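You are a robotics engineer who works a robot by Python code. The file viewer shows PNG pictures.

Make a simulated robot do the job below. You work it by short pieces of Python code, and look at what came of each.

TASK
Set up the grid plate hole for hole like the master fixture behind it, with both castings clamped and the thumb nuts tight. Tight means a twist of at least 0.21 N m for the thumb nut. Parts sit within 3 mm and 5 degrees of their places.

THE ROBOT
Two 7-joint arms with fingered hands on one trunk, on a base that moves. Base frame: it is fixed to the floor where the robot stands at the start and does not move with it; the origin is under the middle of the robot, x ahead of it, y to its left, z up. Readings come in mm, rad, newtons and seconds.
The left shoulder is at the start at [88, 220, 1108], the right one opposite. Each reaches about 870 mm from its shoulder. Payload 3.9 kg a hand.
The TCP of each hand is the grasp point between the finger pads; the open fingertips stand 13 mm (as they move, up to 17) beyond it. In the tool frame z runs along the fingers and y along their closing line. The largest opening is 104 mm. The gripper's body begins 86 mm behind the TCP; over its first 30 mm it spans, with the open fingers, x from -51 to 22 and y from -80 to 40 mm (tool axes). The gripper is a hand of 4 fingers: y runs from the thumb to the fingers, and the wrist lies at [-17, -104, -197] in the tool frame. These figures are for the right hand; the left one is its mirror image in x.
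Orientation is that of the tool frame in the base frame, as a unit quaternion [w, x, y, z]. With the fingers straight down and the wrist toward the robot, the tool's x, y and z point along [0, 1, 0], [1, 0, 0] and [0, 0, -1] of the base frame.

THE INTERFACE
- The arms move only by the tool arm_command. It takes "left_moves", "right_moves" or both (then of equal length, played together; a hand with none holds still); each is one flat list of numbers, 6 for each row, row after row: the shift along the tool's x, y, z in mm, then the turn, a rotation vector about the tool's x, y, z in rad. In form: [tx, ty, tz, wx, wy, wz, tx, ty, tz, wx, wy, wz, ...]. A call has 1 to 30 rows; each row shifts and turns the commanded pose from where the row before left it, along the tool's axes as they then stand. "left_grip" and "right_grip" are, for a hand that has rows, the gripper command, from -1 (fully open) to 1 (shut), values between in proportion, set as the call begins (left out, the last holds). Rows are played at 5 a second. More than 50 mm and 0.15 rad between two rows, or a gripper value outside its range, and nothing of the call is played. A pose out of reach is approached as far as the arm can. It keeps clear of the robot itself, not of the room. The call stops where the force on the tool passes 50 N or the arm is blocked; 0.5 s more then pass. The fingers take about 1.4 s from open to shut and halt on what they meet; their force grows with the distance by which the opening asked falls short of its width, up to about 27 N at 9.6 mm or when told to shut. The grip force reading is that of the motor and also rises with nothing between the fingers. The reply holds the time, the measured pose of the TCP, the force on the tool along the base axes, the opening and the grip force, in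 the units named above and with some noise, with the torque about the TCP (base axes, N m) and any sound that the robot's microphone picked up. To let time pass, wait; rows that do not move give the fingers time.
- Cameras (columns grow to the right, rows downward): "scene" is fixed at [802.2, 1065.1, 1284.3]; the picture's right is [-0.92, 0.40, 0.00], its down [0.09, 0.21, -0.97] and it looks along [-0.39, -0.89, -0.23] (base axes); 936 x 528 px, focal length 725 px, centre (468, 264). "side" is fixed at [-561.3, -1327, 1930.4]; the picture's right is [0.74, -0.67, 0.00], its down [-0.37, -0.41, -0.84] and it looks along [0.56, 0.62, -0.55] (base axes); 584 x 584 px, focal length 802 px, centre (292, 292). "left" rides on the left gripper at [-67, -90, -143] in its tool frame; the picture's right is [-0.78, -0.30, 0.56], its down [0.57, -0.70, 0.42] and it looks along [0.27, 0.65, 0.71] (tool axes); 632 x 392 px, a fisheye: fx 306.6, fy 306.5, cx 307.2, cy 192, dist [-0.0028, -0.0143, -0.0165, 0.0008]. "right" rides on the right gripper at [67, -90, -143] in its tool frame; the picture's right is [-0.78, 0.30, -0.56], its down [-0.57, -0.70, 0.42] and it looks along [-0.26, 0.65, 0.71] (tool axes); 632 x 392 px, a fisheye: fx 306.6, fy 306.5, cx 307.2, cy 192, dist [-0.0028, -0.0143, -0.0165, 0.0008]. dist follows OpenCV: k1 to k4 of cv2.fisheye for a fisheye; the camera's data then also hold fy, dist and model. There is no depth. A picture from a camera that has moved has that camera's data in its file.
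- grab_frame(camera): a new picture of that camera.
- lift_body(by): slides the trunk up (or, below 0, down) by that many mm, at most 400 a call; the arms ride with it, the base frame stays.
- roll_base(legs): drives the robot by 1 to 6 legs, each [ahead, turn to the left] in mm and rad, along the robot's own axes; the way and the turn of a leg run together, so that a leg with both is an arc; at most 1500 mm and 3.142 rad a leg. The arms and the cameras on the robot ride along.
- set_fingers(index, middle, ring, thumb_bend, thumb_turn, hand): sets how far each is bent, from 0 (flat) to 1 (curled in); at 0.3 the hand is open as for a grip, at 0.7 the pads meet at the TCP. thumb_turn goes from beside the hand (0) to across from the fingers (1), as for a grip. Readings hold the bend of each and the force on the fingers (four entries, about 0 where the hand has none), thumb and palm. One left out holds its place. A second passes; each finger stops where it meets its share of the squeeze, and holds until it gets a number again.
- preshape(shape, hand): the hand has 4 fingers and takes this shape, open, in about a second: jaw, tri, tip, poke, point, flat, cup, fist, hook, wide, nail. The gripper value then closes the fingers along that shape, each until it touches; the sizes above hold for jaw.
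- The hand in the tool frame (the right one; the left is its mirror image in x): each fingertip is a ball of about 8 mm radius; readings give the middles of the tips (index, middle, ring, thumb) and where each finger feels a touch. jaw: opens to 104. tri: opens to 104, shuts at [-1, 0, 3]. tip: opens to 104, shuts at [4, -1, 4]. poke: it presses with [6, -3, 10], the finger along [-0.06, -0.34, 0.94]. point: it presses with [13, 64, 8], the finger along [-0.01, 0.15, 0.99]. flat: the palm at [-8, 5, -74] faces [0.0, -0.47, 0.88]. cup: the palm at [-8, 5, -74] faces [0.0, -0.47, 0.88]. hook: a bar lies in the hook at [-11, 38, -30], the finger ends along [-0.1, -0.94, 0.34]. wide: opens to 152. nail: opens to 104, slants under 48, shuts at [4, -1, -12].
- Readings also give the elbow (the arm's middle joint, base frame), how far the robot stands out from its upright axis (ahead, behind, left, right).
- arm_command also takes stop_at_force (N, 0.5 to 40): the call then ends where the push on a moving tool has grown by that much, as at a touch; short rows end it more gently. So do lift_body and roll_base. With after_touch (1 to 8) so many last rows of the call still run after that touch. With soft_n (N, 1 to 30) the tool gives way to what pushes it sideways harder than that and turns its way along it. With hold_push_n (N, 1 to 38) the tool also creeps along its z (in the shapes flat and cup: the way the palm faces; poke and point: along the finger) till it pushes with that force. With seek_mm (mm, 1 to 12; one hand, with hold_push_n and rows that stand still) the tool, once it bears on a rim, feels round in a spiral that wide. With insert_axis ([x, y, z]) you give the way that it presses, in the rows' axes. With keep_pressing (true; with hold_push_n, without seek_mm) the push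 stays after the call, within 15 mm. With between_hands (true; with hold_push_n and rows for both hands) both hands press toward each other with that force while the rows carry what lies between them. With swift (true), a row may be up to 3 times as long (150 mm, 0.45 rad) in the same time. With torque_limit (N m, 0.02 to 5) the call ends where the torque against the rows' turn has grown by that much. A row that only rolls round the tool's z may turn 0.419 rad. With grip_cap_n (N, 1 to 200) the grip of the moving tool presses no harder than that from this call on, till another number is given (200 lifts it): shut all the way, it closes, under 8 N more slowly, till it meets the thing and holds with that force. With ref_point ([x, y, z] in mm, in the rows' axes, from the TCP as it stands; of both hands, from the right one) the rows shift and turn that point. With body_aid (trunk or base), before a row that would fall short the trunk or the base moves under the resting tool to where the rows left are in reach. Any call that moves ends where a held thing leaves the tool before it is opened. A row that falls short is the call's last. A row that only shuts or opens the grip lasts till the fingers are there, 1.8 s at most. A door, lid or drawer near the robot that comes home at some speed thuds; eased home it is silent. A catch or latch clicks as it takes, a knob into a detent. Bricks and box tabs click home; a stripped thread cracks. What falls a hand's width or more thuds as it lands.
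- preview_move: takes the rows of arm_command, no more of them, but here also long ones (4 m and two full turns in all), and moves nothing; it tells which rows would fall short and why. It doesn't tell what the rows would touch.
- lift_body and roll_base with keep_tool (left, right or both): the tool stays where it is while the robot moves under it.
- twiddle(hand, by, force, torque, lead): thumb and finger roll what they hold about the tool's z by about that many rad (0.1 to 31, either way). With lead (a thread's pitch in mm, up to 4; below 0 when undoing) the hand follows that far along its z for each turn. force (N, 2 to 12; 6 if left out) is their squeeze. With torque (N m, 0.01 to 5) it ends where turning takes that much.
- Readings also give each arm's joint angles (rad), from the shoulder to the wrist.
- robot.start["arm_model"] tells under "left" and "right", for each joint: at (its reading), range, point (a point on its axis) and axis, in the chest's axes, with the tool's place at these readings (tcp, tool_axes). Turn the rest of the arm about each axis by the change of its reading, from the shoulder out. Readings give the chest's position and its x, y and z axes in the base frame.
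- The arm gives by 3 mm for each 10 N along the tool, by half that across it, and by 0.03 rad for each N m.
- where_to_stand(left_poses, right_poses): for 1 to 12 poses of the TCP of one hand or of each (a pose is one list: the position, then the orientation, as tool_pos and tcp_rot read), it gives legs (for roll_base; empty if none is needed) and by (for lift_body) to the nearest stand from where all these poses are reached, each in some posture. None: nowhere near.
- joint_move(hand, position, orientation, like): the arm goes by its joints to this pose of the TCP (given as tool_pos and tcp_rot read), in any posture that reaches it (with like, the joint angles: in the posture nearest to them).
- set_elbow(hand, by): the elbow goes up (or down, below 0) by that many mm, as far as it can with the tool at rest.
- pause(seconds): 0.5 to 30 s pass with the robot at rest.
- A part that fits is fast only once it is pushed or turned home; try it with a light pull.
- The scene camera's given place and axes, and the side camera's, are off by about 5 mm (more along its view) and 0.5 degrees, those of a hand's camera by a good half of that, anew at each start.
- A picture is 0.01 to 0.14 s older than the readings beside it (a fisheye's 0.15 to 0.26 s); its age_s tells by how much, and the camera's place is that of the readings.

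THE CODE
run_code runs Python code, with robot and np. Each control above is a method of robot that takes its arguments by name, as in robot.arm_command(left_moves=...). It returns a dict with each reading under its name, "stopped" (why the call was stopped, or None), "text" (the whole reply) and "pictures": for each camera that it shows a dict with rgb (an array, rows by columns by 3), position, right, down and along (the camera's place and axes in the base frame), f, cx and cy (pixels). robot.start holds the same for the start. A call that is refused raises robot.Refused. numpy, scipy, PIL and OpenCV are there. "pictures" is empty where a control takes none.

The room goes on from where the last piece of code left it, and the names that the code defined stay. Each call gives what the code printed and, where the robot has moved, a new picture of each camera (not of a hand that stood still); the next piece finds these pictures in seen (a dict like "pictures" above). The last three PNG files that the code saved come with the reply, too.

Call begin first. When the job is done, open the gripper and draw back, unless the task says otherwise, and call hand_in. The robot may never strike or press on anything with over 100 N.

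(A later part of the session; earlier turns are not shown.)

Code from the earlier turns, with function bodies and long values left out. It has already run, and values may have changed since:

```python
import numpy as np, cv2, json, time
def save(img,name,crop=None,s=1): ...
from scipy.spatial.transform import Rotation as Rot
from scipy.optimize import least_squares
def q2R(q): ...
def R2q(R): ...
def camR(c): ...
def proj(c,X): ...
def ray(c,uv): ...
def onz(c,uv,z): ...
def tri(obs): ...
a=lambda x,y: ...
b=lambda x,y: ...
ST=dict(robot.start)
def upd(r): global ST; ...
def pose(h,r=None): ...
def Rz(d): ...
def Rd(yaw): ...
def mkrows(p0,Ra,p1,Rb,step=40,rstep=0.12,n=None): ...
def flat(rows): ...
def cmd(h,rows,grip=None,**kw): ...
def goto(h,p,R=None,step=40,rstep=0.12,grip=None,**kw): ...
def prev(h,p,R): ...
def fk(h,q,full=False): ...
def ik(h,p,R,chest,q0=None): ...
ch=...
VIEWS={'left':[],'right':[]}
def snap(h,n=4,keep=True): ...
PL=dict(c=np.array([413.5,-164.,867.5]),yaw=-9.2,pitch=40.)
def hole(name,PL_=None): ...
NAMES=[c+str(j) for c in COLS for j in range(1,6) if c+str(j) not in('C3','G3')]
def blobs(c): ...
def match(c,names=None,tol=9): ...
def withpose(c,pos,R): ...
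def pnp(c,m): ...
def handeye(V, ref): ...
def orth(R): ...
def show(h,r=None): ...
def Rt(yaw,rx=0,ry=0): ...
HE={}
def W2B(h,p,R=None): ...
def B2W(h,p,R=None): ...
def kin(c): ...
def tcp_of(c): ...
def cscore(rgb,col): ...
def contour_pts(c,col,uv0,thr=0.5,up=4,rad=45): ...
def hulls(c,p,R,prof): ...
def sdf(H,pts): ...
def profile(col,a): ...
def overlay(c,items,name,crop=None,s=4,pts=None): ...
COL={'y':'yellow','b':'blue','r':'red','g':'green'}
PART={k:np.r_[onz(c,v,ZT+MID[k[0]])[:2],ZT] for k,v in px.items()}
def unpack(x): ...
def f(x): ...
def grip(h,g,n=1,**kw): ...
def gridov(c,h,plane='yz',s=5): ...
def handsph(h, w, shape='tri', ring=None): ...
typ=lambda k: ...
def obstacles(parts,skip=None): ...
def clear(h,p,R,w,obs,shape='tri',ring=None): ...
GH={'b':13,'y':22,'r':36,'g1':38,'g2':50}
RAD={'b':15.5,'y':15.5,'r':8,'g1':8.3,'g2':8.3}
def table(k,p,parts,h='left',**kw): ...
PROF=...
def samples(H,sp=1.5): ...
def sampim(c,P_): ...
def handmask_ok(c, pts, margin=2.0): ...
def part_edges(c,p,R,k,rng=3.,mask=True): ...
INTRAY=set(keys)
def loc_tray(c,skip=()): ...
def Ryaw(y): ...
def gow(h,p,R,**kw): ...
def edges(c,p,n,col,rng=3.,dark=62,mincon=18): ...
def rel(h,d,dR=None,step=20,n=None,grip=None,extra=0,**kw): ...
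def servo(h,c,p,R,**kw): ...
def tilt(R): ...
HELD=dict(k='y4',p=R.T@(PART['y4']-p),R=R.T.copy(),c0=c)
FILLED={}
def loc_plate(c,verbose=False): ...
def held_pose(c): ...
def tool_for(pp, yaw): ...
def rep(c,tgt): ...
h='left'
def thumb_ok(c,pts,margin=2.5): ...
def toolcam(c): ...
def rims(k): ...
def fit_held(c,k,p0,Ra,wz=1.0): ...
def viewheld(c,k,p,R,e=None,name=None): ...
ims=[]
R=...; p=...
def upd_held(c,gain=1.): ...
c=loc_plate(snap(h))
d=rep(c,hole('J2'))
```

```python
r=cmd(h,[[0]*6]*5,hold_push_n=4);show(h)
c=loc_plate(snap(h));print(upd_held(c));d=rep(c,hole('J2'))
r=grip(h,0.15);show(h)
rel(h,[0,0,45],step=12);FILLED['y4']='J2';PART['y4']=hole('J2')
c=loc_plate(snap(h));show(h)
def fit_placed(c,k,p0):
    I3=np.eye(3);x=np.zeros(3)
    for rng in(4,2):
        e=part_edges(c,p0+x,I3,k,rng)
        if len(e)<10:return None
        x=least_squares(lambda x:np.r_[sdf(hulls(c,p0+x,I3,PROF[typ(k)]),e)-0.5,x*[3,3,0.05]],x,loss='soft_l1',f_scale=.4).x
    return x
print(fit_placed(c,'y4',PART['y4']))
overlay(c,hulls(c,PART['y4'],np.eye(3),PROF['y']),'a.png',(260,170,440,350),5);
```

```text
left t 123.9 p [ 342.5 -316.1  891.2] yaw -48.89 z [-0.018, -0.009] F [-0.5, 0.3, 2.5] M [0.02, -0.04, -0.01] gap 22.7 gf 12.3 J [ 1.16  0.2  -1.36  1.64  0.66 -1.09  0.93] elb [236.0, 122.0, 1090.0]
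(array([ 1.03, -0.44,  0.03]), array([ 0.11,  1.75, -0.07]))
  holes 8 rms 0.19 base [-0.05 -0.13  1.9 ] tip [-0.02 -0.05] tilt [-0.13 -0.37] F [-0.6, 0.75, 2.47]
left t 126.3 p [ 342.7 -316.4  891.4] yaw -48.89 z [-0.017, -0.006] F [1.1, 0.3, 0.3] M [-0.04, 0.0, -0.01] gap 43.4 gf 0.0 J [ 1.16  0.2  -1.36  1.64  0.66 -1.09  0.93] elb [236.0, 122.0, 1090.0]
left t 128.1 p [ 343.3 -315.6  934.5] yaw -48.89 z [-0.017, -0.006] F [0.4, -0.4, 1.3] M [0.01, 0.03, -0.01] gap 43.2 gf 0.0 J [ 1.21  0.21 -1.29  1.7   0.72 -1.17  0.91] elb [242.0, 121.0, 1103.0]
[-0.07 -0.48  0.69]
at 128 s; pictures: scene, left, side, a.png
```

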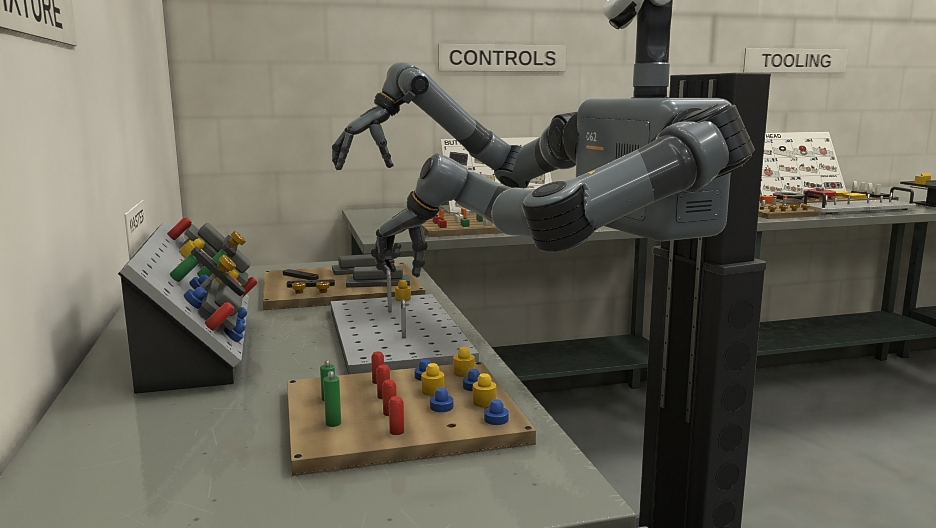

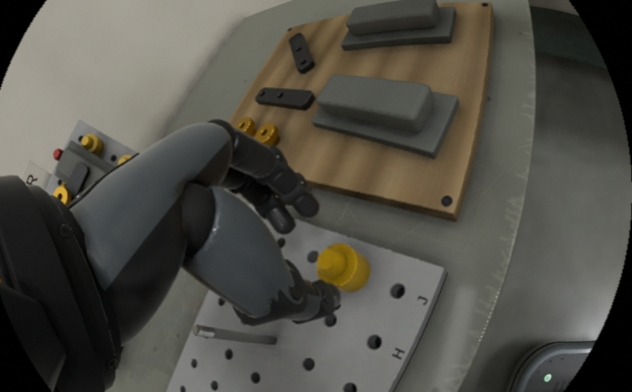

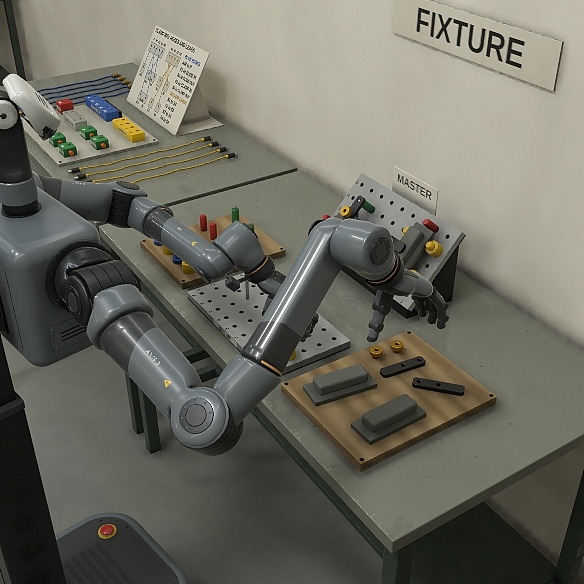

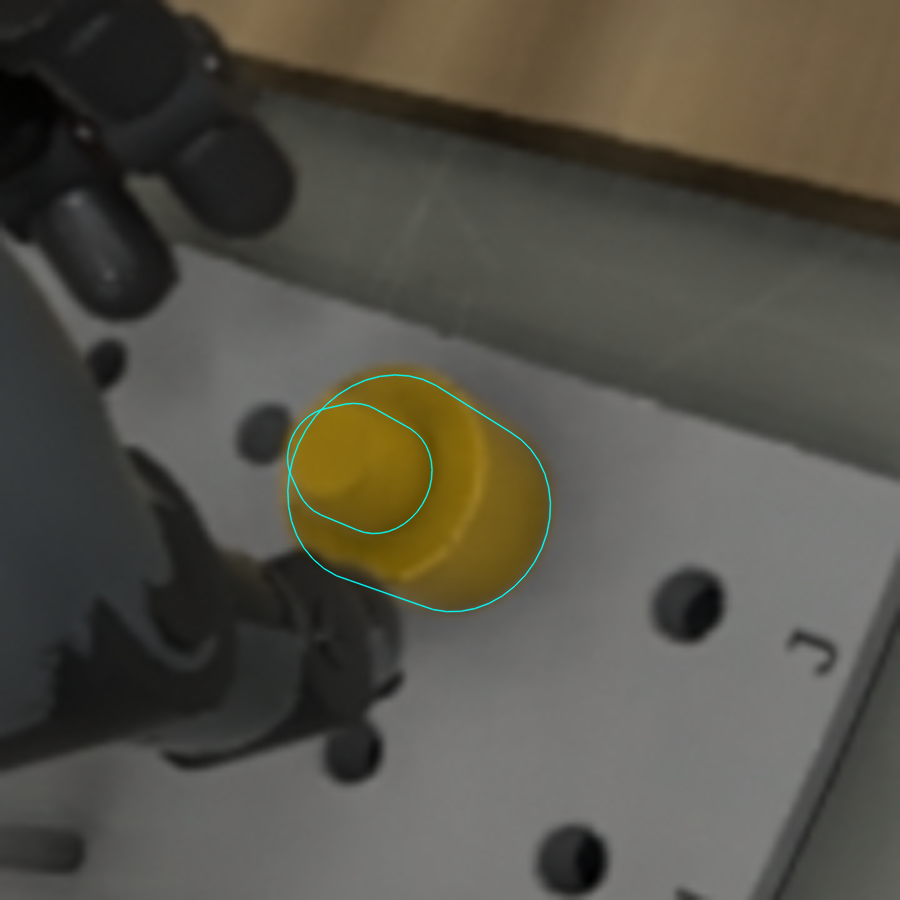

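```python
SAFE=1015;OPEN={'y':0.15,'b':0.17,'r':0.42,'g1':0.42,'g2':0.42};GH.update(y=20.5)
TOP={'y':42,'b':28,'r':44,'g1':54,'g2':68};TRAYDZ=1.6
def curyaw(h):
    p,R=B2W(h,*pose(h));return np.degrees(np.arctan2(R[1,1],R[0,1]))-PL['yaw']
def up(h,z=SAFE):
    p,R=pose(h)
    if p[2]<z-3: goto(h,[p[0],p[1],z],R,step=30)
def need(r):
    if r['stopped']: raise RuntimeError(r['stopped'])
def approach(k,yaw,h='left'):
    t=typ(k);P_=PART[k];R=Ryaw(yaw)
    cl=min(clear(h,P_+[0,0,GH[t]],R,RAD[t]+8+e,obstacles(PART,k)) for e in(0,6));print('pick clearance',cl);assert cl[0]>=2.5
    up(h);need(gow(h,np.r_[P_[:2],SAFE],R,grip=OPEN[t]))
    need(gow(h,P_+[0,0,max(TOP[t]+22,66)],R,step=25))
    c=loc_tray(snap(h,2));need(servo(h,c,P_+[0,0,TOP[t]+15],R,step=10))
    c=loc_tray(snap(h,2));d=tcp_of(c)[0]-P_;print('  hover',d,len(c['O']));assert np.hypot(*d[:2])<3
    need(rel(h,[-d[0],-d[1],0]));need(rel(h,[0,0,GH[t]+2-d[2]],step=6,stop_at_force=4))
    c=loc_tray(snap(h,2));need(servo(h,c,P_+[0,0,GH[t]],R,stop_at_force=4));return c
def close(k,h='left',cap=12):
    global HELD
    r=grip(h,1,grip_cap_n=cap);c=loc_tray(snap(h,3));p,R=tcp_of(c)
    HELD=dict(k=k,p=R.T@(PART[k]-[0,0,TRAYDZ*0]-p),R=R.T.copy(),c0=c);HELD['ref']=fit_held(c,k,HELD['p'],HELD['R'])[:2]
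    HELD['p']=HELD['p']+[0,0,TRAYDZ];HELD['p0'],HELD['R0']=HELD['p'].copy(),HELD['R'].copy()
    print('  closed',HELD['p'],'F',ST[h+'_mean force'],'ff',ST[h+'_finger forces'],'tips',ST[h+'_fingertips'])
    assert ST[h+'_finger forces'][4]>2.5
def lift(k,h='left'):
    need(rel(h,[0,0,18],step=4,stop_at_force=8));need(rel(h,[0,0,50],step=17));INTRAY.discard(k)
    c=snap(h,2);print('  lifted',upd_held(c),ST[h+'_mean force']);return c
def hover(name,yaw,h='left',**kw):
    k=HELD['k'];t=typ(k);T=hole(name)
    cl=min(clear(h,T+[0,0,GH[t]+1.5],Ryaw(yaw),RAD[t]+8+e,obstacles(PART,k),**kw) for e in(0,5));print('place clearance',cl);assert cl[0]>=4
    zs=868+86+14+HELD['p'][2]+25
    up(h,zs);need(gow(h,np.r_[T[:2],zs],Ryaw(yaw)))
    c=loc_plate(snap(h,2));upd_held(c);rep(c,T)
    need(servo(h,c,*tool_for(T+[0,0,75],yaw),step=20));c=loc_plate(snap(h,2));upd_held(c);d=rep(c,T);assert np.hypot(*d[:2])<3.5
    need(servo(h,c,*tool_for(T+[0,0,24],yaw),step=8,stop_at_force=4));c=loc_plate(snap(h,2));print('  creep',upd_held(c));rep(c,T)
    need(servo(h,c,*tool_for(T+[0,0,16],yaw),step=8,stop_at_force=4));c=loc_plate(snap(h,2));upd_held(c);d=rep(c,T)
    return c
def insert(name,c,h='left'):
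    T=hole(name)
    for attempt in range(3):
        p,R=held_pose(c);d=p-12*R[:,2]-T;z=(p-T)[2]
        rel(h,[-d[0],-d[1],0]);r=rel(h,[0,0,-z-2],step=1.5,stop_at_force=3.5)
        c=loc_plate(snap(h,2));upd_held(c);d=rep(c,T)
        if d[2]<7: break
        rel(h,[0,0,3]);c=loc_plate(snap(h,2));upd_held(c);rep(c,T)
    else: raise RuntimeError('not in')
    cmd(h,[[0]*6]*5,hold_push_n=4);c=loc_plate(snap(h,2));upd_held(c);d=rep(c,T);assert abs(d[2])<2.5
    return c
def release(name,h='left',g=None):
    k=HELD['k'];t=typ(k);grip(h,OPEN[t] if g is None else g);FILLED[k]=name;PART[k]=hole(name)
    need(rel(h,[0,0,30],step=6,stop_at_force=5));c=loc_plate(snap(h,2));print('  placed',k,name,fit_placed(c,k,PART[k]))
    need(rel(h,[0,0,50],step=15));return c
approach('y2',-40);close('y2');lift('y2');c=hover('J4',-45);c=insert('J4',c);c=release('J4')
```

```text
pick clearance (8.4, 'b4')
  hover [ 0.45  0.91 56.7 ] 8
  closed [-0.11 -0.17 22.25] F [-0.11, 0.14, -0.14] ff [5.8, 3.3, 0.0, 0.0, 9.1, 0.0] tips [[-8.0, 18.9, 5.0], [10.9, 17.7, 3.1], [29.7, -7.0, -61.5], [0.3, -22.1, 3.3]]
  lifted (array([ 0.1 , -0.09, -0.02]), array([ 0.23,  1.01, -0.04])) [0.33, 0.17, -1.7]
place clearance (35.2, 'sG3')
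  holes 12 rms 0.09 base [  1.85   0.25 124.73] tip [2.   0.27] tilt [-0.71 -0.1 ] F [0.12, 0.38, -1.57]
  holes 9 rms 0.11 base [ 0.89  1.18 75.52] tip [0.84 1.13] tilt [0.23 0.23] F [0.0, 0.09, -1.88]
  creep (array([ 0.11, -0.4 , -0.  ]), array([ 0.8 ,  0.98, -0.06]))
  holes 8 rms 0.15 base [-1.21  0.63 24.46] tip [-1.3   0.81] tilt [ 0.4  -0.87] F [-0.01, 0.02, -1.75]
  holes 8 rms 0.12 base [ 0.29  0.64 15.36] tip [0.33 0.6 ] tilt [-0.2   0.18] F [-0.07, -0.09, -1.92]
  holes 6 rms 0.07 base [-0.57 -0.27 -0.24] tip [-0.58 -0.31] tilt [0.02 0.18] F [-1.34, -0.34, -0.3]
  holes 6 rms 0.08 base [-0.52 -0.34 -0.31] tip [-0.48 -0.42] tilt [-0.18  0.42] F [-1.32, 0.15, 1.96]
  placed y2 J4 [ 0.02 -0.18  1.11]
at 165 s; pictures: scene, left, side
```

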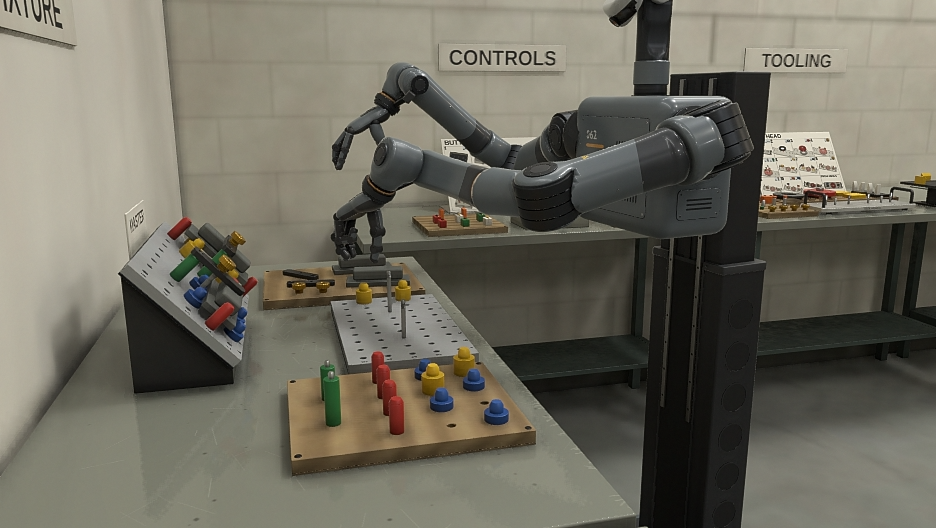

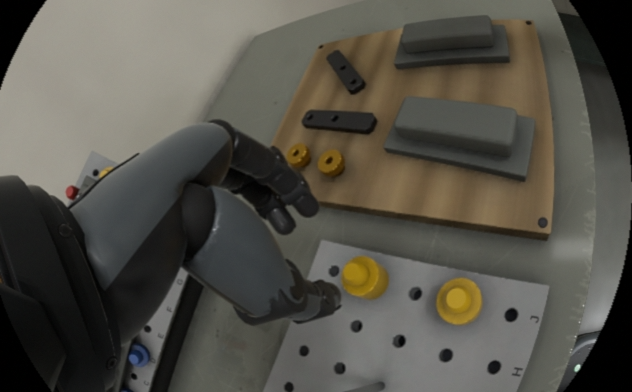

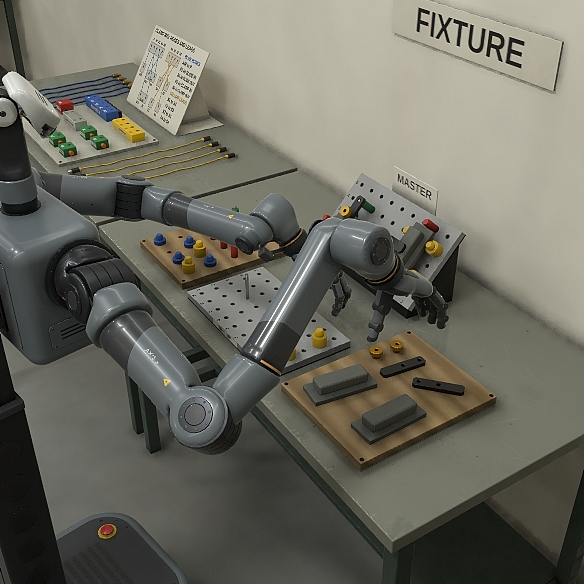

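```python
approach('y3',-40);close('y3');lift('y3');c=hover('G4',-60);c=insert('G4',c);c=release('G4')
up('left');ch=np.array(ST['chest position'])
for h_,yaws in(('left',(50,60,70,-130,-140)),('right',(-50,-60,-70))):
    for y in yaws:
        p=hole('G2')+[0,0,22];o=obstacles(PART,'y1')
        print(h_,y,min(clear(h_,p,Ryaw(y),23.5+e,o) for e in(0,5)),[(np.round(a[1],1),np.round(a[2],2),a[0]) for a in [ik(h_,p+[0,0,dz],Ryaw(y),ch,ST[h_+'_joint angles']) for dz in(0,120)]])
print(prev('left',hole('G2')+[0,0,140],Ryaw(55)))
```

```text
pick clearance (11.2, 'b3')
  hover [-0.14  1.67 57.86] 8
  closed [ 0.53  0.32 21.28] F [-0.38, 0.23, 0.28] ff [5.2, 3.9, 0.1, 0.0, 8.8, 0.0] tips [[-9.4, 18.7, 3.8], [11.3, 18.5, 4.1], [29.9, -6.2, -60.8], [-0.1, -22.4, 3.3]]
  lifted (array([ 0.5 , -0.03,  0.11]), array([ 0.93,  1.2 , -0.1 ])) [-0.27, 0.12, -1.93]
place clearance (15.9, 'y2')
  holes 22 rms 0.10 base [  3.46   1.17 126.71] tip [3.69 1.38] tilt [-1.12 -1.02] F [-0.56, -0.09, -1.64]
  holes 20 rms 0.12 base [ 1.61  1.87 74.23] tip [1.7  1.92] tilt [-0.4  -0.25] F [-0.11, -0.01, -1.96]
  creep (array([ 0.78, -0.63, -0.01]), array([ 1.38,  2.17, -0.17]))
  holes 13 rms 0.12 base [ 0.   -2.34 24.78] tip [ 0.08 -2.22] tilt [-0.36 -0.55] F [0.37, 0.11, -1.89]
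  holes 13 rms 0.16 base [ 0.16  0.66 15.92] tip [0.26 0.4 ] tilt [-0.45  1.25] F [0.01, 0.06, -2.06]
STOPPED: stopped in row 5 (left hand): the force on the tool changed by as much as was asked; the commanded pose now lies on the row's line, as far along as the tool got
  holes 13 rms 0.14 base [-0.05 -0.16 13.16] tip [ 0.06 -0.48] tilt [-0.52  1.52] F [0.21, 0.16, -1.75]
  holes 13 rms 0.11 base [ 0.22  0.52 15.94] tip [0.41 0.26] tilt [-0.91  1.22] F [0.14, 0.19, -1.47]
STOPPED: stopped in row 5 (left hand): the force on the tool changed by as much as was asked; the commanded pose now lies on the row's line, as far along as the tool got
  holes 12 rms 0.11 base [-0.85 -0.52 13.58] tip [-0.78 -0.89] tilt [-0.36  1.73] F [0.22, 0.25, -0.61]
  holes 13 rms 0.13 base [-0.7   0.02 16.23] tip [-0.62 -0.36] tilt [-0.4   1.83] F [-0.13, 0.24, -2.33]
STOPPED: stopped in row 6 (left hand): the force on the tool changed by as much as was asked; the commanded pose now lies on the row's line, as far along as the tool got
  holes 13 rms 0.15 base [ 0.04  0.86 12.15] tip [-0.13  0.69] tilt [0.79 0.79] F [-0.45, 1.54, -2.66]
  holes 13 rms 0.16 base [ 0.41 -0.17 14.99] tip [ 0.28 -0.47] tilt [0.64 1.42] F [-0.2, 0.2, -2.14]
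Traceback (most recent call last):
  File "code25", line 2, in <module>
    approach('y3',-40);close('y3');lift('y3');c=hover('G4',-60);c=insert('G4',c);c=release('G4')
                                                                  ~~~~~~^^^^^^^^
  File "code24", line 48, in insert
    else: raise RuntimeError('not in')
          ^^^^^^^^^^^^^^^^^^^^^^^^^^^^
RuntimeError: not in
at 200 s; pictures: scene, left, side
```

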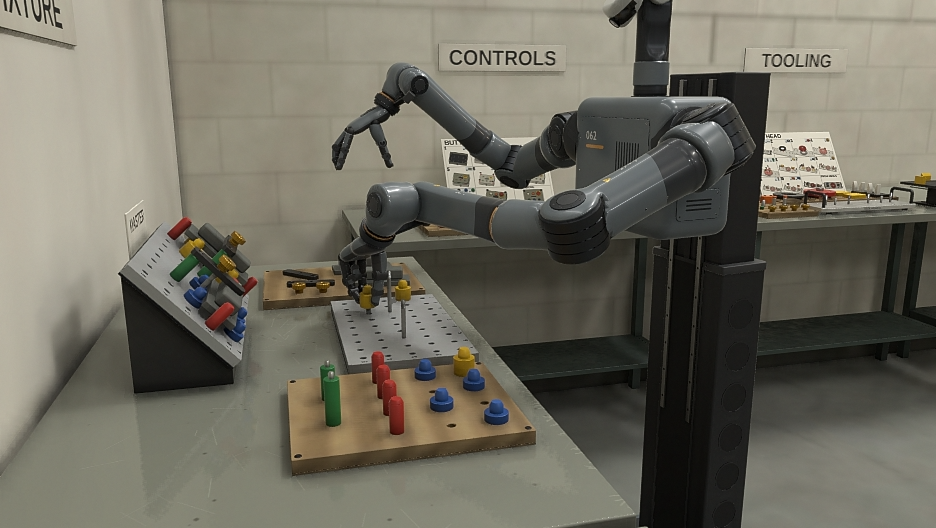

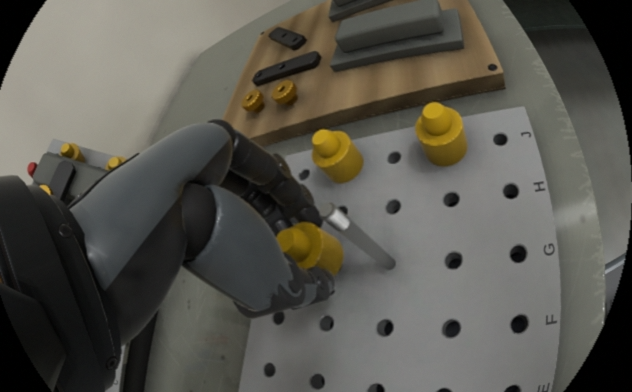

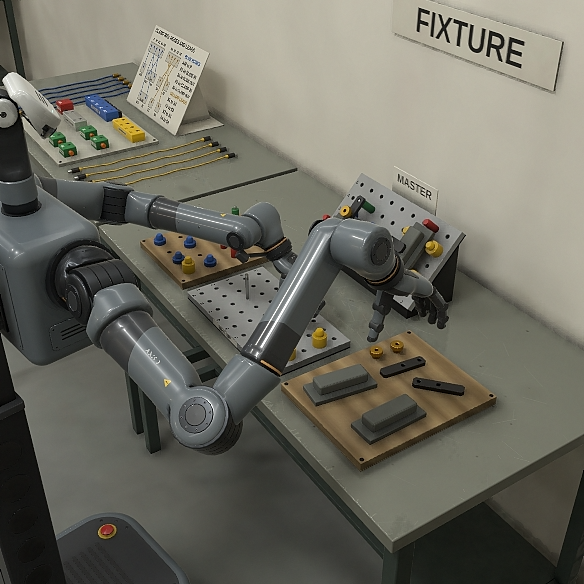

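```python
T=hole('G4');c=loc_plate(snap(h,3));print(upd_held(c));d=rep(c,T)
viewheld(c,'y3',*HELD['fit'],HELD['e'],'a.png')
p,R=held_pose(c);d=p-12*R[:,2]-T
rel(h,[-d[0],-d[1]+1.0,0]);c=loc_plate(snap(h,2));upd_held(c);rep(c,T)
r=cmd(h,[[0]*6]*5,hold_push_n=5,seek_mm=3);print([l for l in r['text'].split('\n') if not l.startswith(('left_','right_'))])
c=loc_plate(snap(h,2));print(upd_held(c));d=rep(c,T)
```

```text
(array([ 0.58, -0.73,  0.03]), array([ 0.3 ,  1.14, -0.07]))
  holes 13 rms 0.14 base [ 0.41 -0.   14.86] tip [ 0.28 -0.29] tilt [0.62 1.38] F [0.1, 0.1, -1.88]
  holes 13 rms 0.15 base [-0.22  1.58 14.97] tip [-0.36  1.33] tilt [0.63 1.2 ] F [0.15, 0.03, -2.13]
['clock: 220.7', "left joints allow a turn about the tool's z of: [0.873, -1.92]", 'the left tool went since the first touch: [-0.7, -1.8, -0.5]', 'trunk travel left (down, up): [-650.0, 290.0]', 'robot x, y, heading: [-117.9, -74.5, 0.003]', 'stands out: [611.0, 243.0, 304.0, 603.0]', 'chest position: [-117.9, -72.6, 1197.5]', 'chest axes: [[1.0, 0.0007, -0.0002], [-0.0007, 1.0, -0.0003], [0.0002, 0.0003, 1.0]]']
(array([ 1.62, -1.05, -0.  ]), array([ 1.8 ,  2.67, -0.22]))
  holes 11 rms 0.09 base [-0.64 -0.22 -0.69] tip [-0.59 -0.06] tilt [-0.23 -0.79] F [2.07, 2.74, 1.34]
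at 221 s; pictures: scene, left, side, a.png
```

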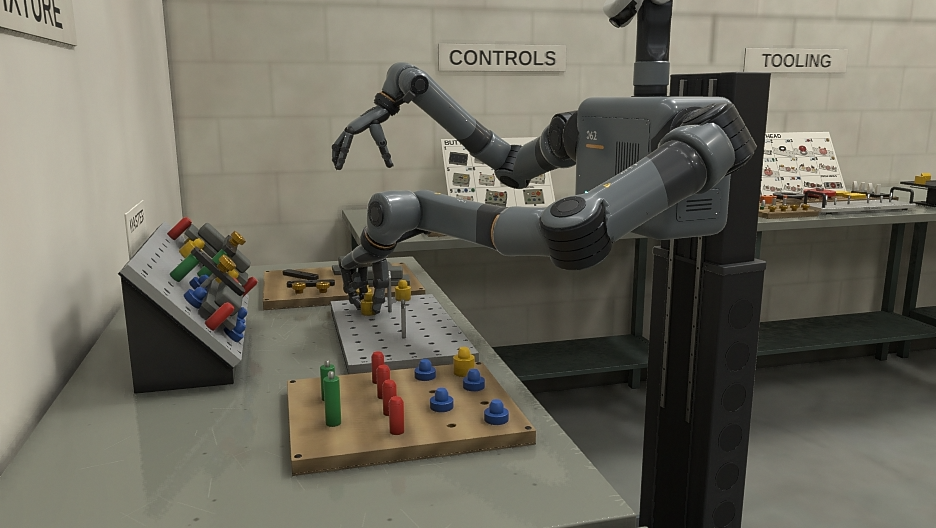

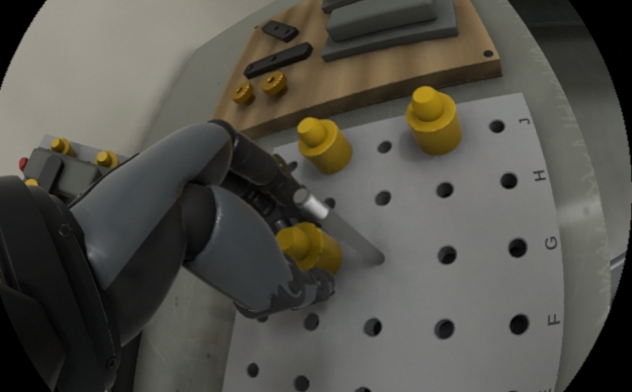

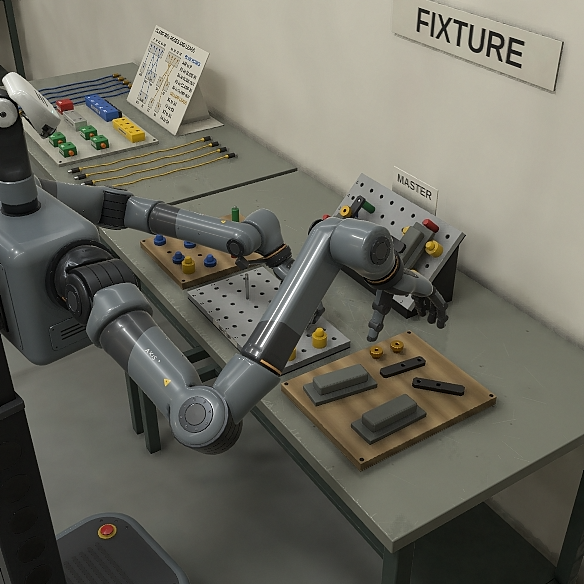

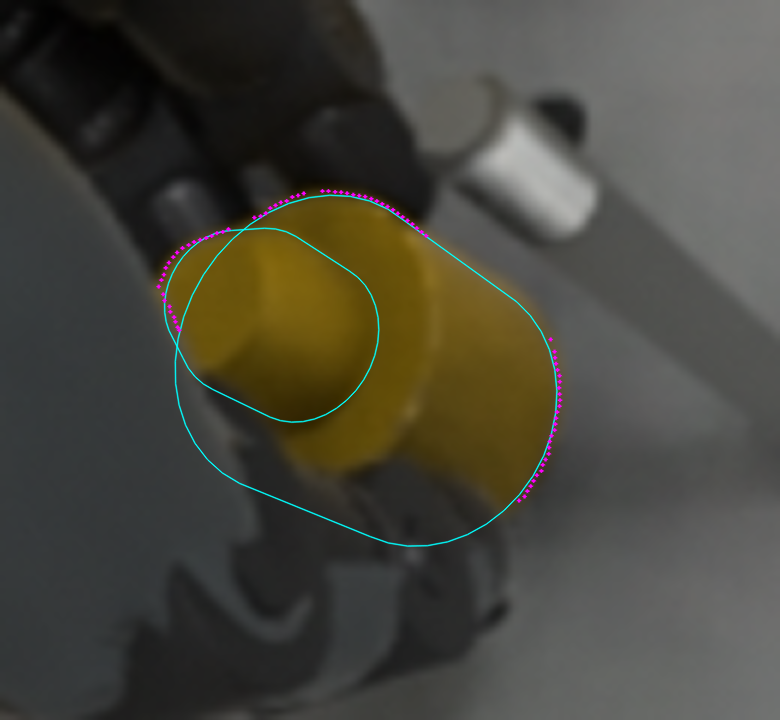

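```python
rel(h,[0.6,0.8,0]);c=release('G4')
up('left');ch=np.array(ST['chest position'])
for h_,yaws in(('left',(50,60,70,-130,-140)),('right',(-50,-60,-70))):
    for y in yaws:
        p=hole('G2')+[0,0,22];o=obstacles(PART,'y1')
        print(h_,y,min(clear(h_,p,Ryaw(y),23.5+e,o) for e in(0,5)),[(float(np.round(a[1],1)),float(np.round(a[2],2)),a[0]) for a in [ik(h_,p+[0,0,dz],Ryaw(y),ch,ST[h_+'_joint angles']) for dz in(0,120)]])
print(prev('left',hole('G2')+[0,0,140],Ryaw(55)))
print([(y,min(clear('left',hole('G2')+[0,0,22],Ryaw(y),23.5+e,obstacles(PART,'y1'),ring='flat') for e in(0,5))) for y in range(-120,-40,10)])
```

```text
placed y3 G4 [-0.03 -0.55 -0.04]
left 50 (8.3, 'sG3') [(0.0, 0.42, array([ 1.78,  0.03, -1.78,  1.52,  1.35, -1.56,  2.58])), (0.0, 0.48, array([ 2.13,  0.16, -1.73,  1.61,  1.67, -1.53,  2.5 ]))]
left 60 (13.2, 'sG3') [(0.0, 0.33, array([ 1.74, -0.02, -1.73,  1.41,  1.41, -1.66,  2.67])), (0.0, 0.42, array([ 2.17,  0.09, -1.76,  1.51,  1.81, -1.57,  2.58]))]
left 70 (17.5, 'sG3') [(0.0, 0.24, array([ 1.83, -0.09, -1.79,  1.3 ,  1.61, -1.64,  2.76])), (0.0, 0.34, array([ 2.18,  0.03, -1.77,  1.39,  1.92, -1.63,  2.66]))]
left -130 (6.0, 'sG3') [(0.0, 0.6, array([ 1.31,  0.2 , -1.19,  1.2 ,  1.9 , -1.35, -1.3 ])), (0.0, 0.55, array([ 1.49,  0.3 , -1.1 ,  1.29,  2.04, -1.45, -1.17]))]
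left -140 (7.2, 'sG3') [(0.0, 0.53, array([ 1.38,  0.13, -1.24,  1.06,  1.99, -1.44, -1.5 ])), (0.0, 0.46, array([ 1.56,  0.24, -1.15,  1.16,  2.13, -1.54, -1.37]))]
right -50 (8.3, 'sG3') [(0.0, 0.23, array([ 1.45,  1.03, -1.79,  2.28,  0.99, -1.68,  2.68])), (0.0, 0.13, array([ 2.  ,  1.13, -1.95,  2.39,  1.4 , -1.58,  2.61]))]
right -60 (13.2, 'sG3') [(0.0, 0.17, array([ 1.52,  0.97, -1.82,  2.22,  1.15, -1.69,  2.83])), (0.0, 0.19, array([ 2.08,  1.05, -2.  ,  2.32,  1.56, -1.56,  2.74]))]
right -70 (11.5, 'y4') [(0.0, 0.04, array([ 1.59,  0.92, -1.85,  2.16,  1.31, -1.68,  2.97])), (0.0, 0.15, array([ 2.13,  0.98, -2.03,  2.25,  1.7 , -1.56,  2.85]))]
every row is in reach
left fingertips at the last pose, as now bent (base frame): [[383.0, -220.0, 1003.0], [369.0, -206.0, 1003.0], [330.0, -220.0, 1061.0], [335.0, -258.0, 1004.0]]
[(-120, (9.1, 'y4')), (-110, (6.5, 'y4')), (-100, (11.0, 'y4')), (-90, (13.1, 'y4')), (-80, (11.1, 'y4')), (-70, (-4.0, 'y2')), (-60, (-9.0, 'y2')), (-50, (3.7, 'sG3'))]
at 228 s; pictures: scene, left, side
```

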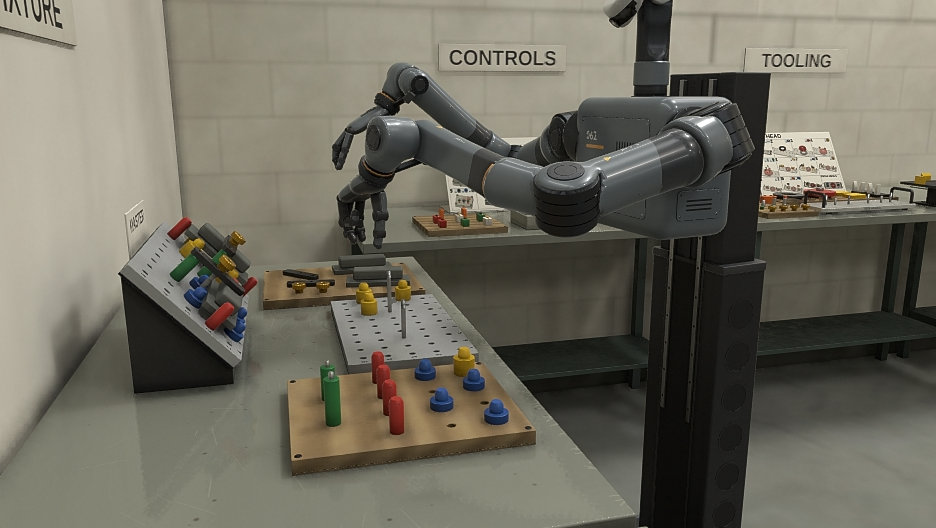

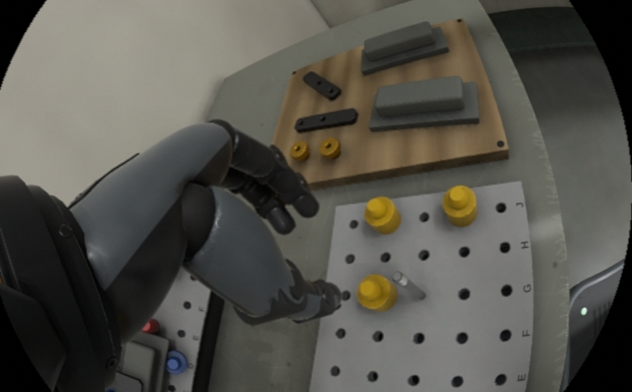

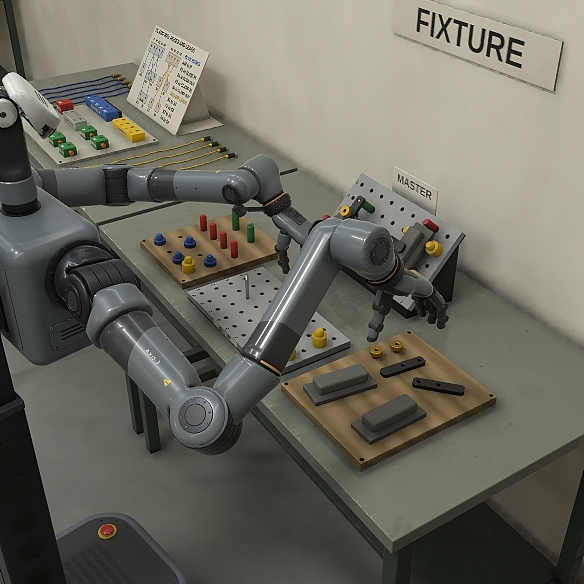

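```python
def edges(c,p,n,col,rng=3.,dark=62,mincon=18):
    ts=np.arange(-rng-2.5,rng+2.51,0.25);I=sampim(c,p[:,None,:]+ts[None,:,None]*n[:,None,:]);out=[]
    for i in range(len(p)):
        if not(4<p[i,0]<615 and 4<p[i,1]<387):continue
        L_=I[i];g=np.linalg.norm(L_[:-8]-L_[8:],axis=1)
        if col:
            sc=cscore(L_,col);g=g*np.clip(sc[:-8]-sc[8:],0,1)**0.5
        k=int(np.argmax(g[6:-6]))+10
        a=L_[k-10:k-6].mean(0);b=L_[k+7:k+11].mean(0)
        if col and (cscore(a,col)<(0.1 if col=='yellow' else 0.3) or cscore(b,col)>0.5 or cscore(a,col)-cscore(b,col)<0.22):continue
        if np.linalg.norm(a-b)<mincon:continue
        if dark and b.max()<dark and b.max()-b.min()<14:continue
        t=np.clip((L_[k-8:k+9]-b)@(a-b)/((a-b)@(a-b)),-0.1,1.1)
        out.append(p[i]+n[i]*(ts[k-8]-0.125+0.25*t.sum()))
    return np.array(out).reshape(-1,2)
def extra(r): return [l for l in r['text'].split('\n') if not l.startswith(('left_','right_','trunk t','robot x','stands','chest','clock')) and 'joints allow' not in l]
def insert(name,c,h='left'):
    T=hole(name)
    for i in range(2):
        p,R=held_pose(c);d=p-13*R[:,2]-T;z=(p-T)[2]
        if np.hypot(*d[:2])<0.35:break
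        rel(h,[-d[0],-d[1],0]);c=loc_plate(snap(h,2));upd_held(c);rep(c,T)
    r=rel(h,[0,0,-z-2],step=1.5,stop_at_force=3.5)
    c=loc_plate(snap(h,2));upd_held(c);d=rep(c,T)
    if d[2]>7:
        r=cmd(h,[[0]*6]*5,hold_push_n=5,seek_mm=3);print(extra(r))
        c=loc_plate(snap(h,2));print('  creep',upd_held(c));d=rep(c,T)
        if d[2]>7: raise RuntimeError('not in')
    cmd(h,[[0]*6]*5,hold_push_n=4);c=loc_plate(snap(h,2));upd_held(c);d=rep(c,T);assert abs(d[2])<2.5
    return c
approach('y1',-50);close('y1');lift('y1');c=hover('G2',58);show(h);viewheld(c,'y1',*HELD['fit'],HELD['e'],'a.png');c=insert('G2',c);c=release('G2')
```

```text
pick clearance (12.8, 'b3')
  hover [-0.32  0.37 57.54] 6
  closed [ 0.61  0.68 21.93] F [0.28, 0.23, -0.52] ff [5.0, 5.0, 0.1, 0.0, 9.9, 0.0] tips [[-8.5, 20.2, 4.1], [11.3, 20.1, 4.0], [30.1, -6.7, -62.3], [-0.5, -21.6, 2.9]]
  lifted (array([ 0.16, -0.09,  0.39]), array([ 0.5 , -0.09, -0.03])) [0.18, 0.1, -1.82]
place clearance (12.3, 'sG3')
  holes 25 rms 0.15 base [  3.03  -0.42 120.64] tip [ 2.85 -0.79] tilt [0.83 1.76] F [-0.07, 0.3, -2.05]
  holes 22 rms 0.15 base [ 0.82 -0.79 77.22] tip [ 0.93 -0.69] tilt [-0.51 -0.47] F [-0.37, 0.1, -1.68]
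  creep (array([-0.23, -0.67,  0.56]), array([ 1.25, -0.69, -0.05]))
  holes 20 rms 0.19 base [-1.29 -0.55 25.46] tip [-1.37 -0.57] tilt [0.38 0.08] F [0.21, 0.0, -1.88]
  holes 18 rms 0.14 base [ 0.32  0.37 16.7 ] tip [0.17 0.49] tilt [ 0.7  -0.56] F [0.3, 0.04, -2.02]
left t 252.6 p [ 355.2 -237.4  907.8] yaw 49.03 z [0.021, 0.026] F [-0.1, 0.3, -2.1] M [0.01, -0.02, 0.0] gap 24.2 gf 11.8 J [ 1.75 -0.01 -1.69  1.44  1.38 -1.72  2.64] elb [234.0, 20.0, 1224.0]
  holes 18 rms 0.14 base [ 0.55 -0.27 16.25] tip [ 0.42 -0.08] tilt [ 0.64 -0.89] F [0.3, 0.21, -1.99]
  holes 18 rms 0.14 base [-0.01  0.07 16.17] tip [-0.12  0.22] tilt [ 0.54 -0.72] F [0.19, 0.48, -1.95]
STOPPED: stopped in row 5 (left hand): the force on the tool changed by as much as was asked; the commanded pose now lies on the row's line, as far along as the tool got
  holes 18 rms 0.15 base [ 0.06 -0.38 12.78] tip [ 0.14 -0.52] tilt [-0.35  0.69] F [-0.25, -0.82, -1.5]
STOPPED: stopped in row 5 (left hand): it sank and bears again, or is held from two sides; the commanded pose is now the measured one
['the left tool went since the first touch: [0.5, -0.2, -12.5]', 'stopped in row 5 (left hand): it sank and bears again, or is held from two sides; the commanded pose is now the measured one']
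  creep (array([-0.79, -0.73,  0.56]), array([ 1.97, -0.97, -0.08]))
  holes 15 rms 0.16 base [ 0.37 -0.86 -0.3 ] tip [ 0.39 -0.98] tilt [-0.07  0.58] F [0.26, -0.49, 1.17]
  holes 14 rms 0.13 base [ 0.36 -1.04 -0.08] tip [ 0.42 -1.15] tilt [-0.28  0.51] F [0.69, -0.49, 2.12]
  placed y1 G2 [-0.02  0.02  0.56]
at 267 s; pictures: scene, left, side, a.png
```

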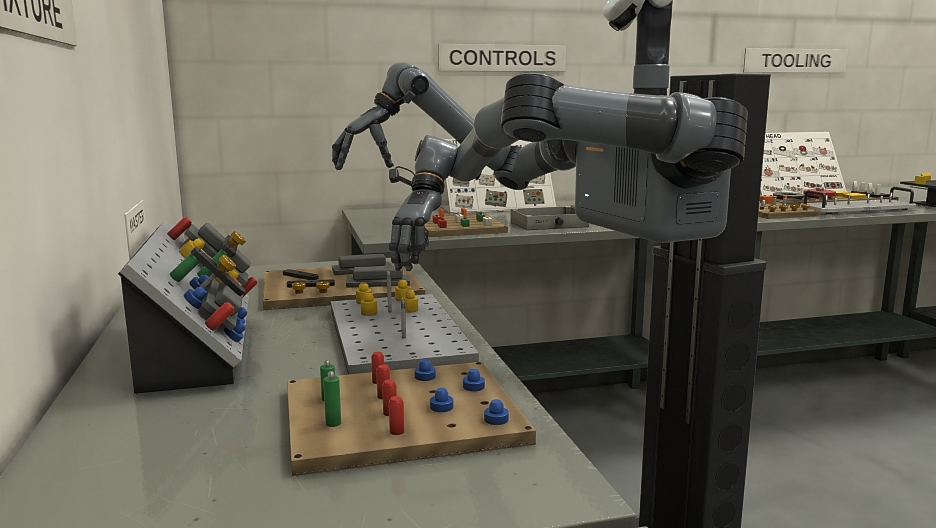

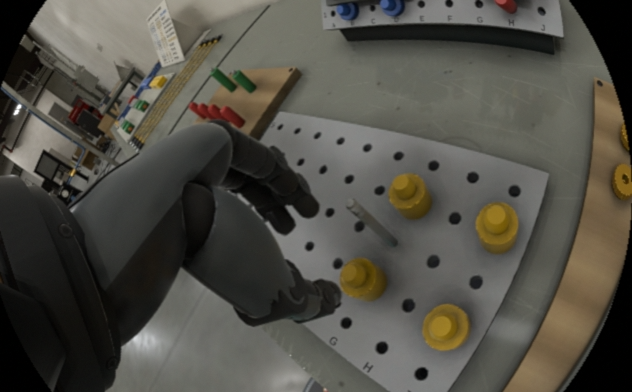

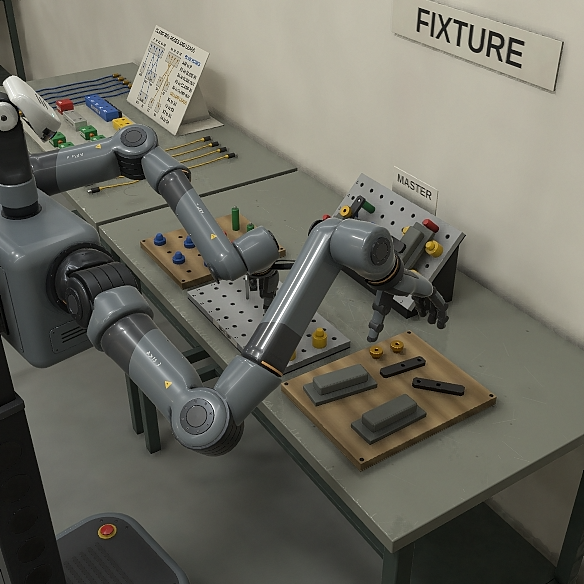

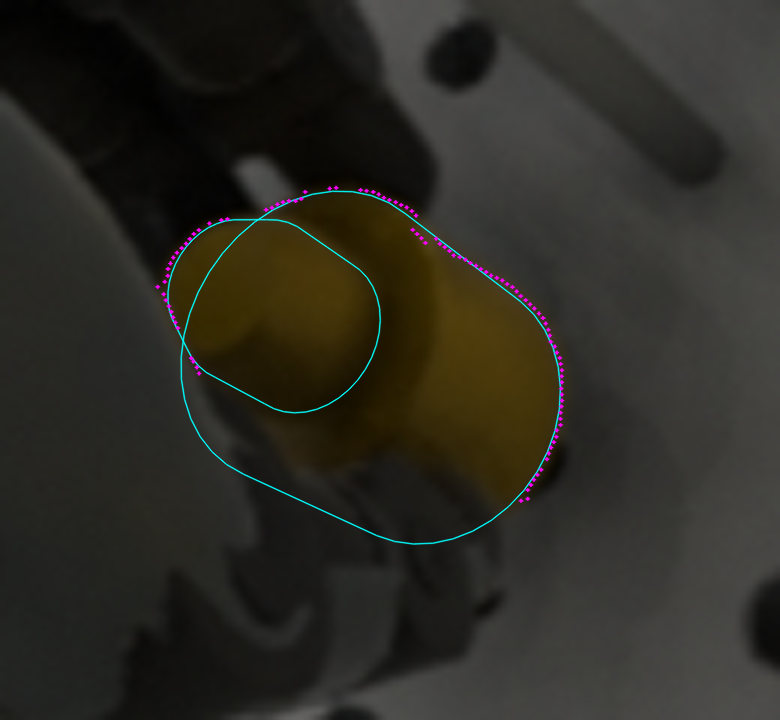

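```python
GH['b']=14
c=approach('b2',-45)
r=rel(h,[0,0,-6],step=0.6,stop_at_force=2);show(h)
c=loc_tray(snap(h,2));print(tcp_of(c)[0]-PART['b2'],ST['left_mean force'],ST['left_finger forces'],ST['left_fingertips'])
```

```text
pick clearance (15.9, 'b4')
  hover [-2.02 -0.26 43.17] 7
STOPPED: stopped in row 1 (left hand): the force on the tool changed by as much as was asked; the commanded pose now lies on the row's line, as far along as the tool got
Traceback (most recent call last):
  File "code29", line 3, in <module>
    c=approach('b2',-45)
  File "code24", line 19, in approach
    c=loc_tray(snap(h,2));need(servo(h,c,P_+[0,0,GH[t]],R,stop_at_force=4));return c
                          ~~~~^^^^^^^^^^^^^^^^^^^^^^^^^^^^^^^^^^^^^^^^^^^^^
  File "code24", line 10, in need
    if r['stopped']: raise RuntimeError(r['stopped'])
                     ^^^^^^^^^^^^^^^^^^^^^^^^^^^^^^^^
RuntimeError: stopped in row 1 (left hand): the force on the tool changed by as much as was asked; the commanded pose now lies on the row's line, as far along as the tool got
at 278 s; pictures: scene, left, side
```

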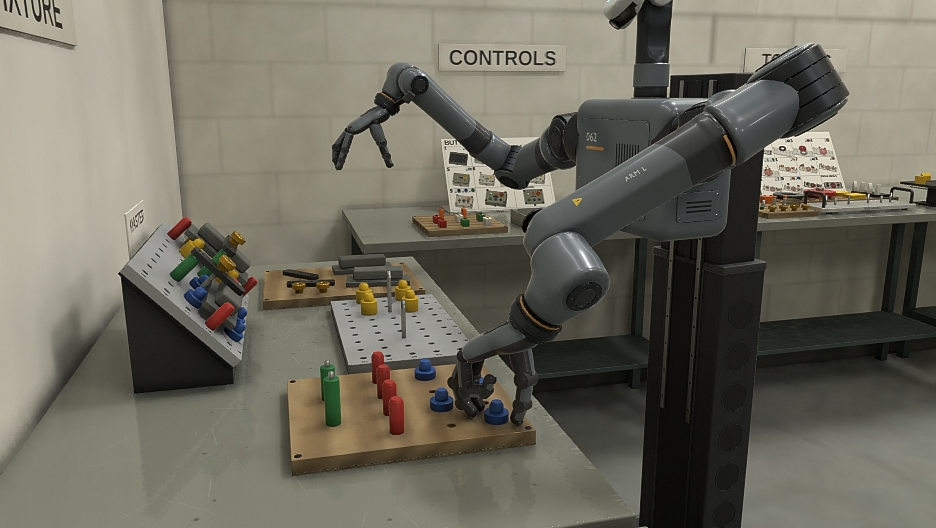

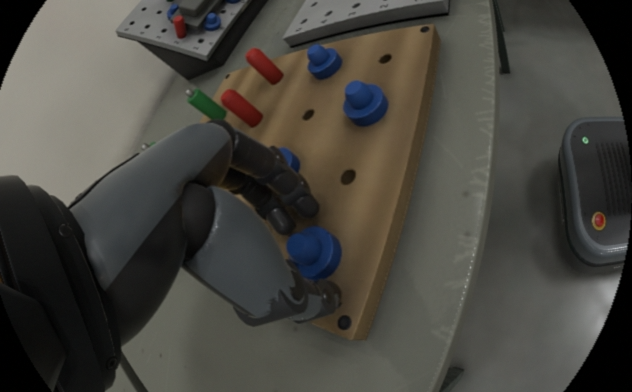

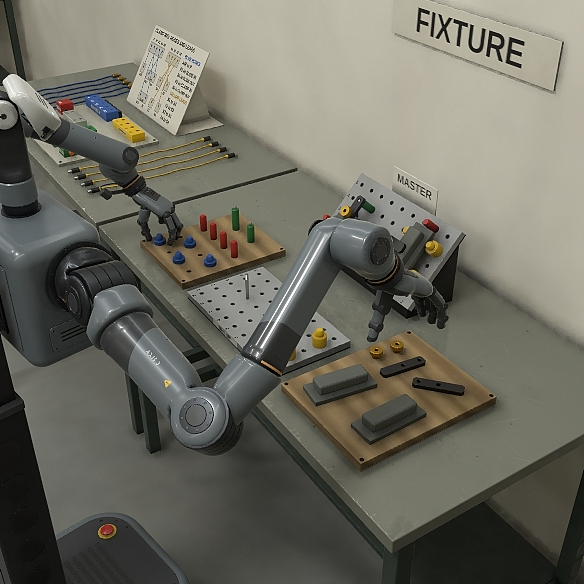

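```python
c=loc_tray(snap(h,3));print(tcp_of(c)[0]-PART['b2'],tilt(tcp_of(c)[1]),c['dx'],ST['left_mean force'],ST['left_finger forces'],ST['left_fingertips']);show(h)
r=robot.pause(seconds=0.5);print(r.get('left_touch'))
c_=loc_tray(VIEWS['left'][-2]);print(tcp_of(c_)[0]-PART['b2'],c_['dx'])
overlay(c,[h_ for k,e in c['O'] for h_ in hulls(c,PART[k],np.eye(3),PROF[typ(k)])],'a.png',(180,20,460,340),4,np.vstack([e for k,e in c['O']]));
```

```text
[ 0.47  0.24 15.43] [ 0.13 -0.06] [ 0.26  2.58  0.95 -1.32 -0.04 -0.16] [0.07, -0.19, 0.69] [1.1, 0.1, 0.0, 0.1, 0.1, 0.0] [[-9.0, 29.2, 4.0], [10.7, 29.3, 4.2], [30.0, -6.7, -53.7], [0.0, -31.2, 2.8]]
left t 278.6 p [418.5 273.9 882.9] yaw -54.25 z [-0.002, 0.008] F [-0.1, -0.4, 1.2] M [-0.07, 0.0, 0.01] gap 42.6 gf 0.1 J [ 1.6   1.56 -2.02  1.78  2.43 -0.55 -1.02] elb [90.0, 404.0, 1283.0]
None
[ 0.72  0.51 16.58] [-0.21  0.63  1.22  0.05  1.05 -0.25]
at 279 s; pictures: scene, side, a.png
```

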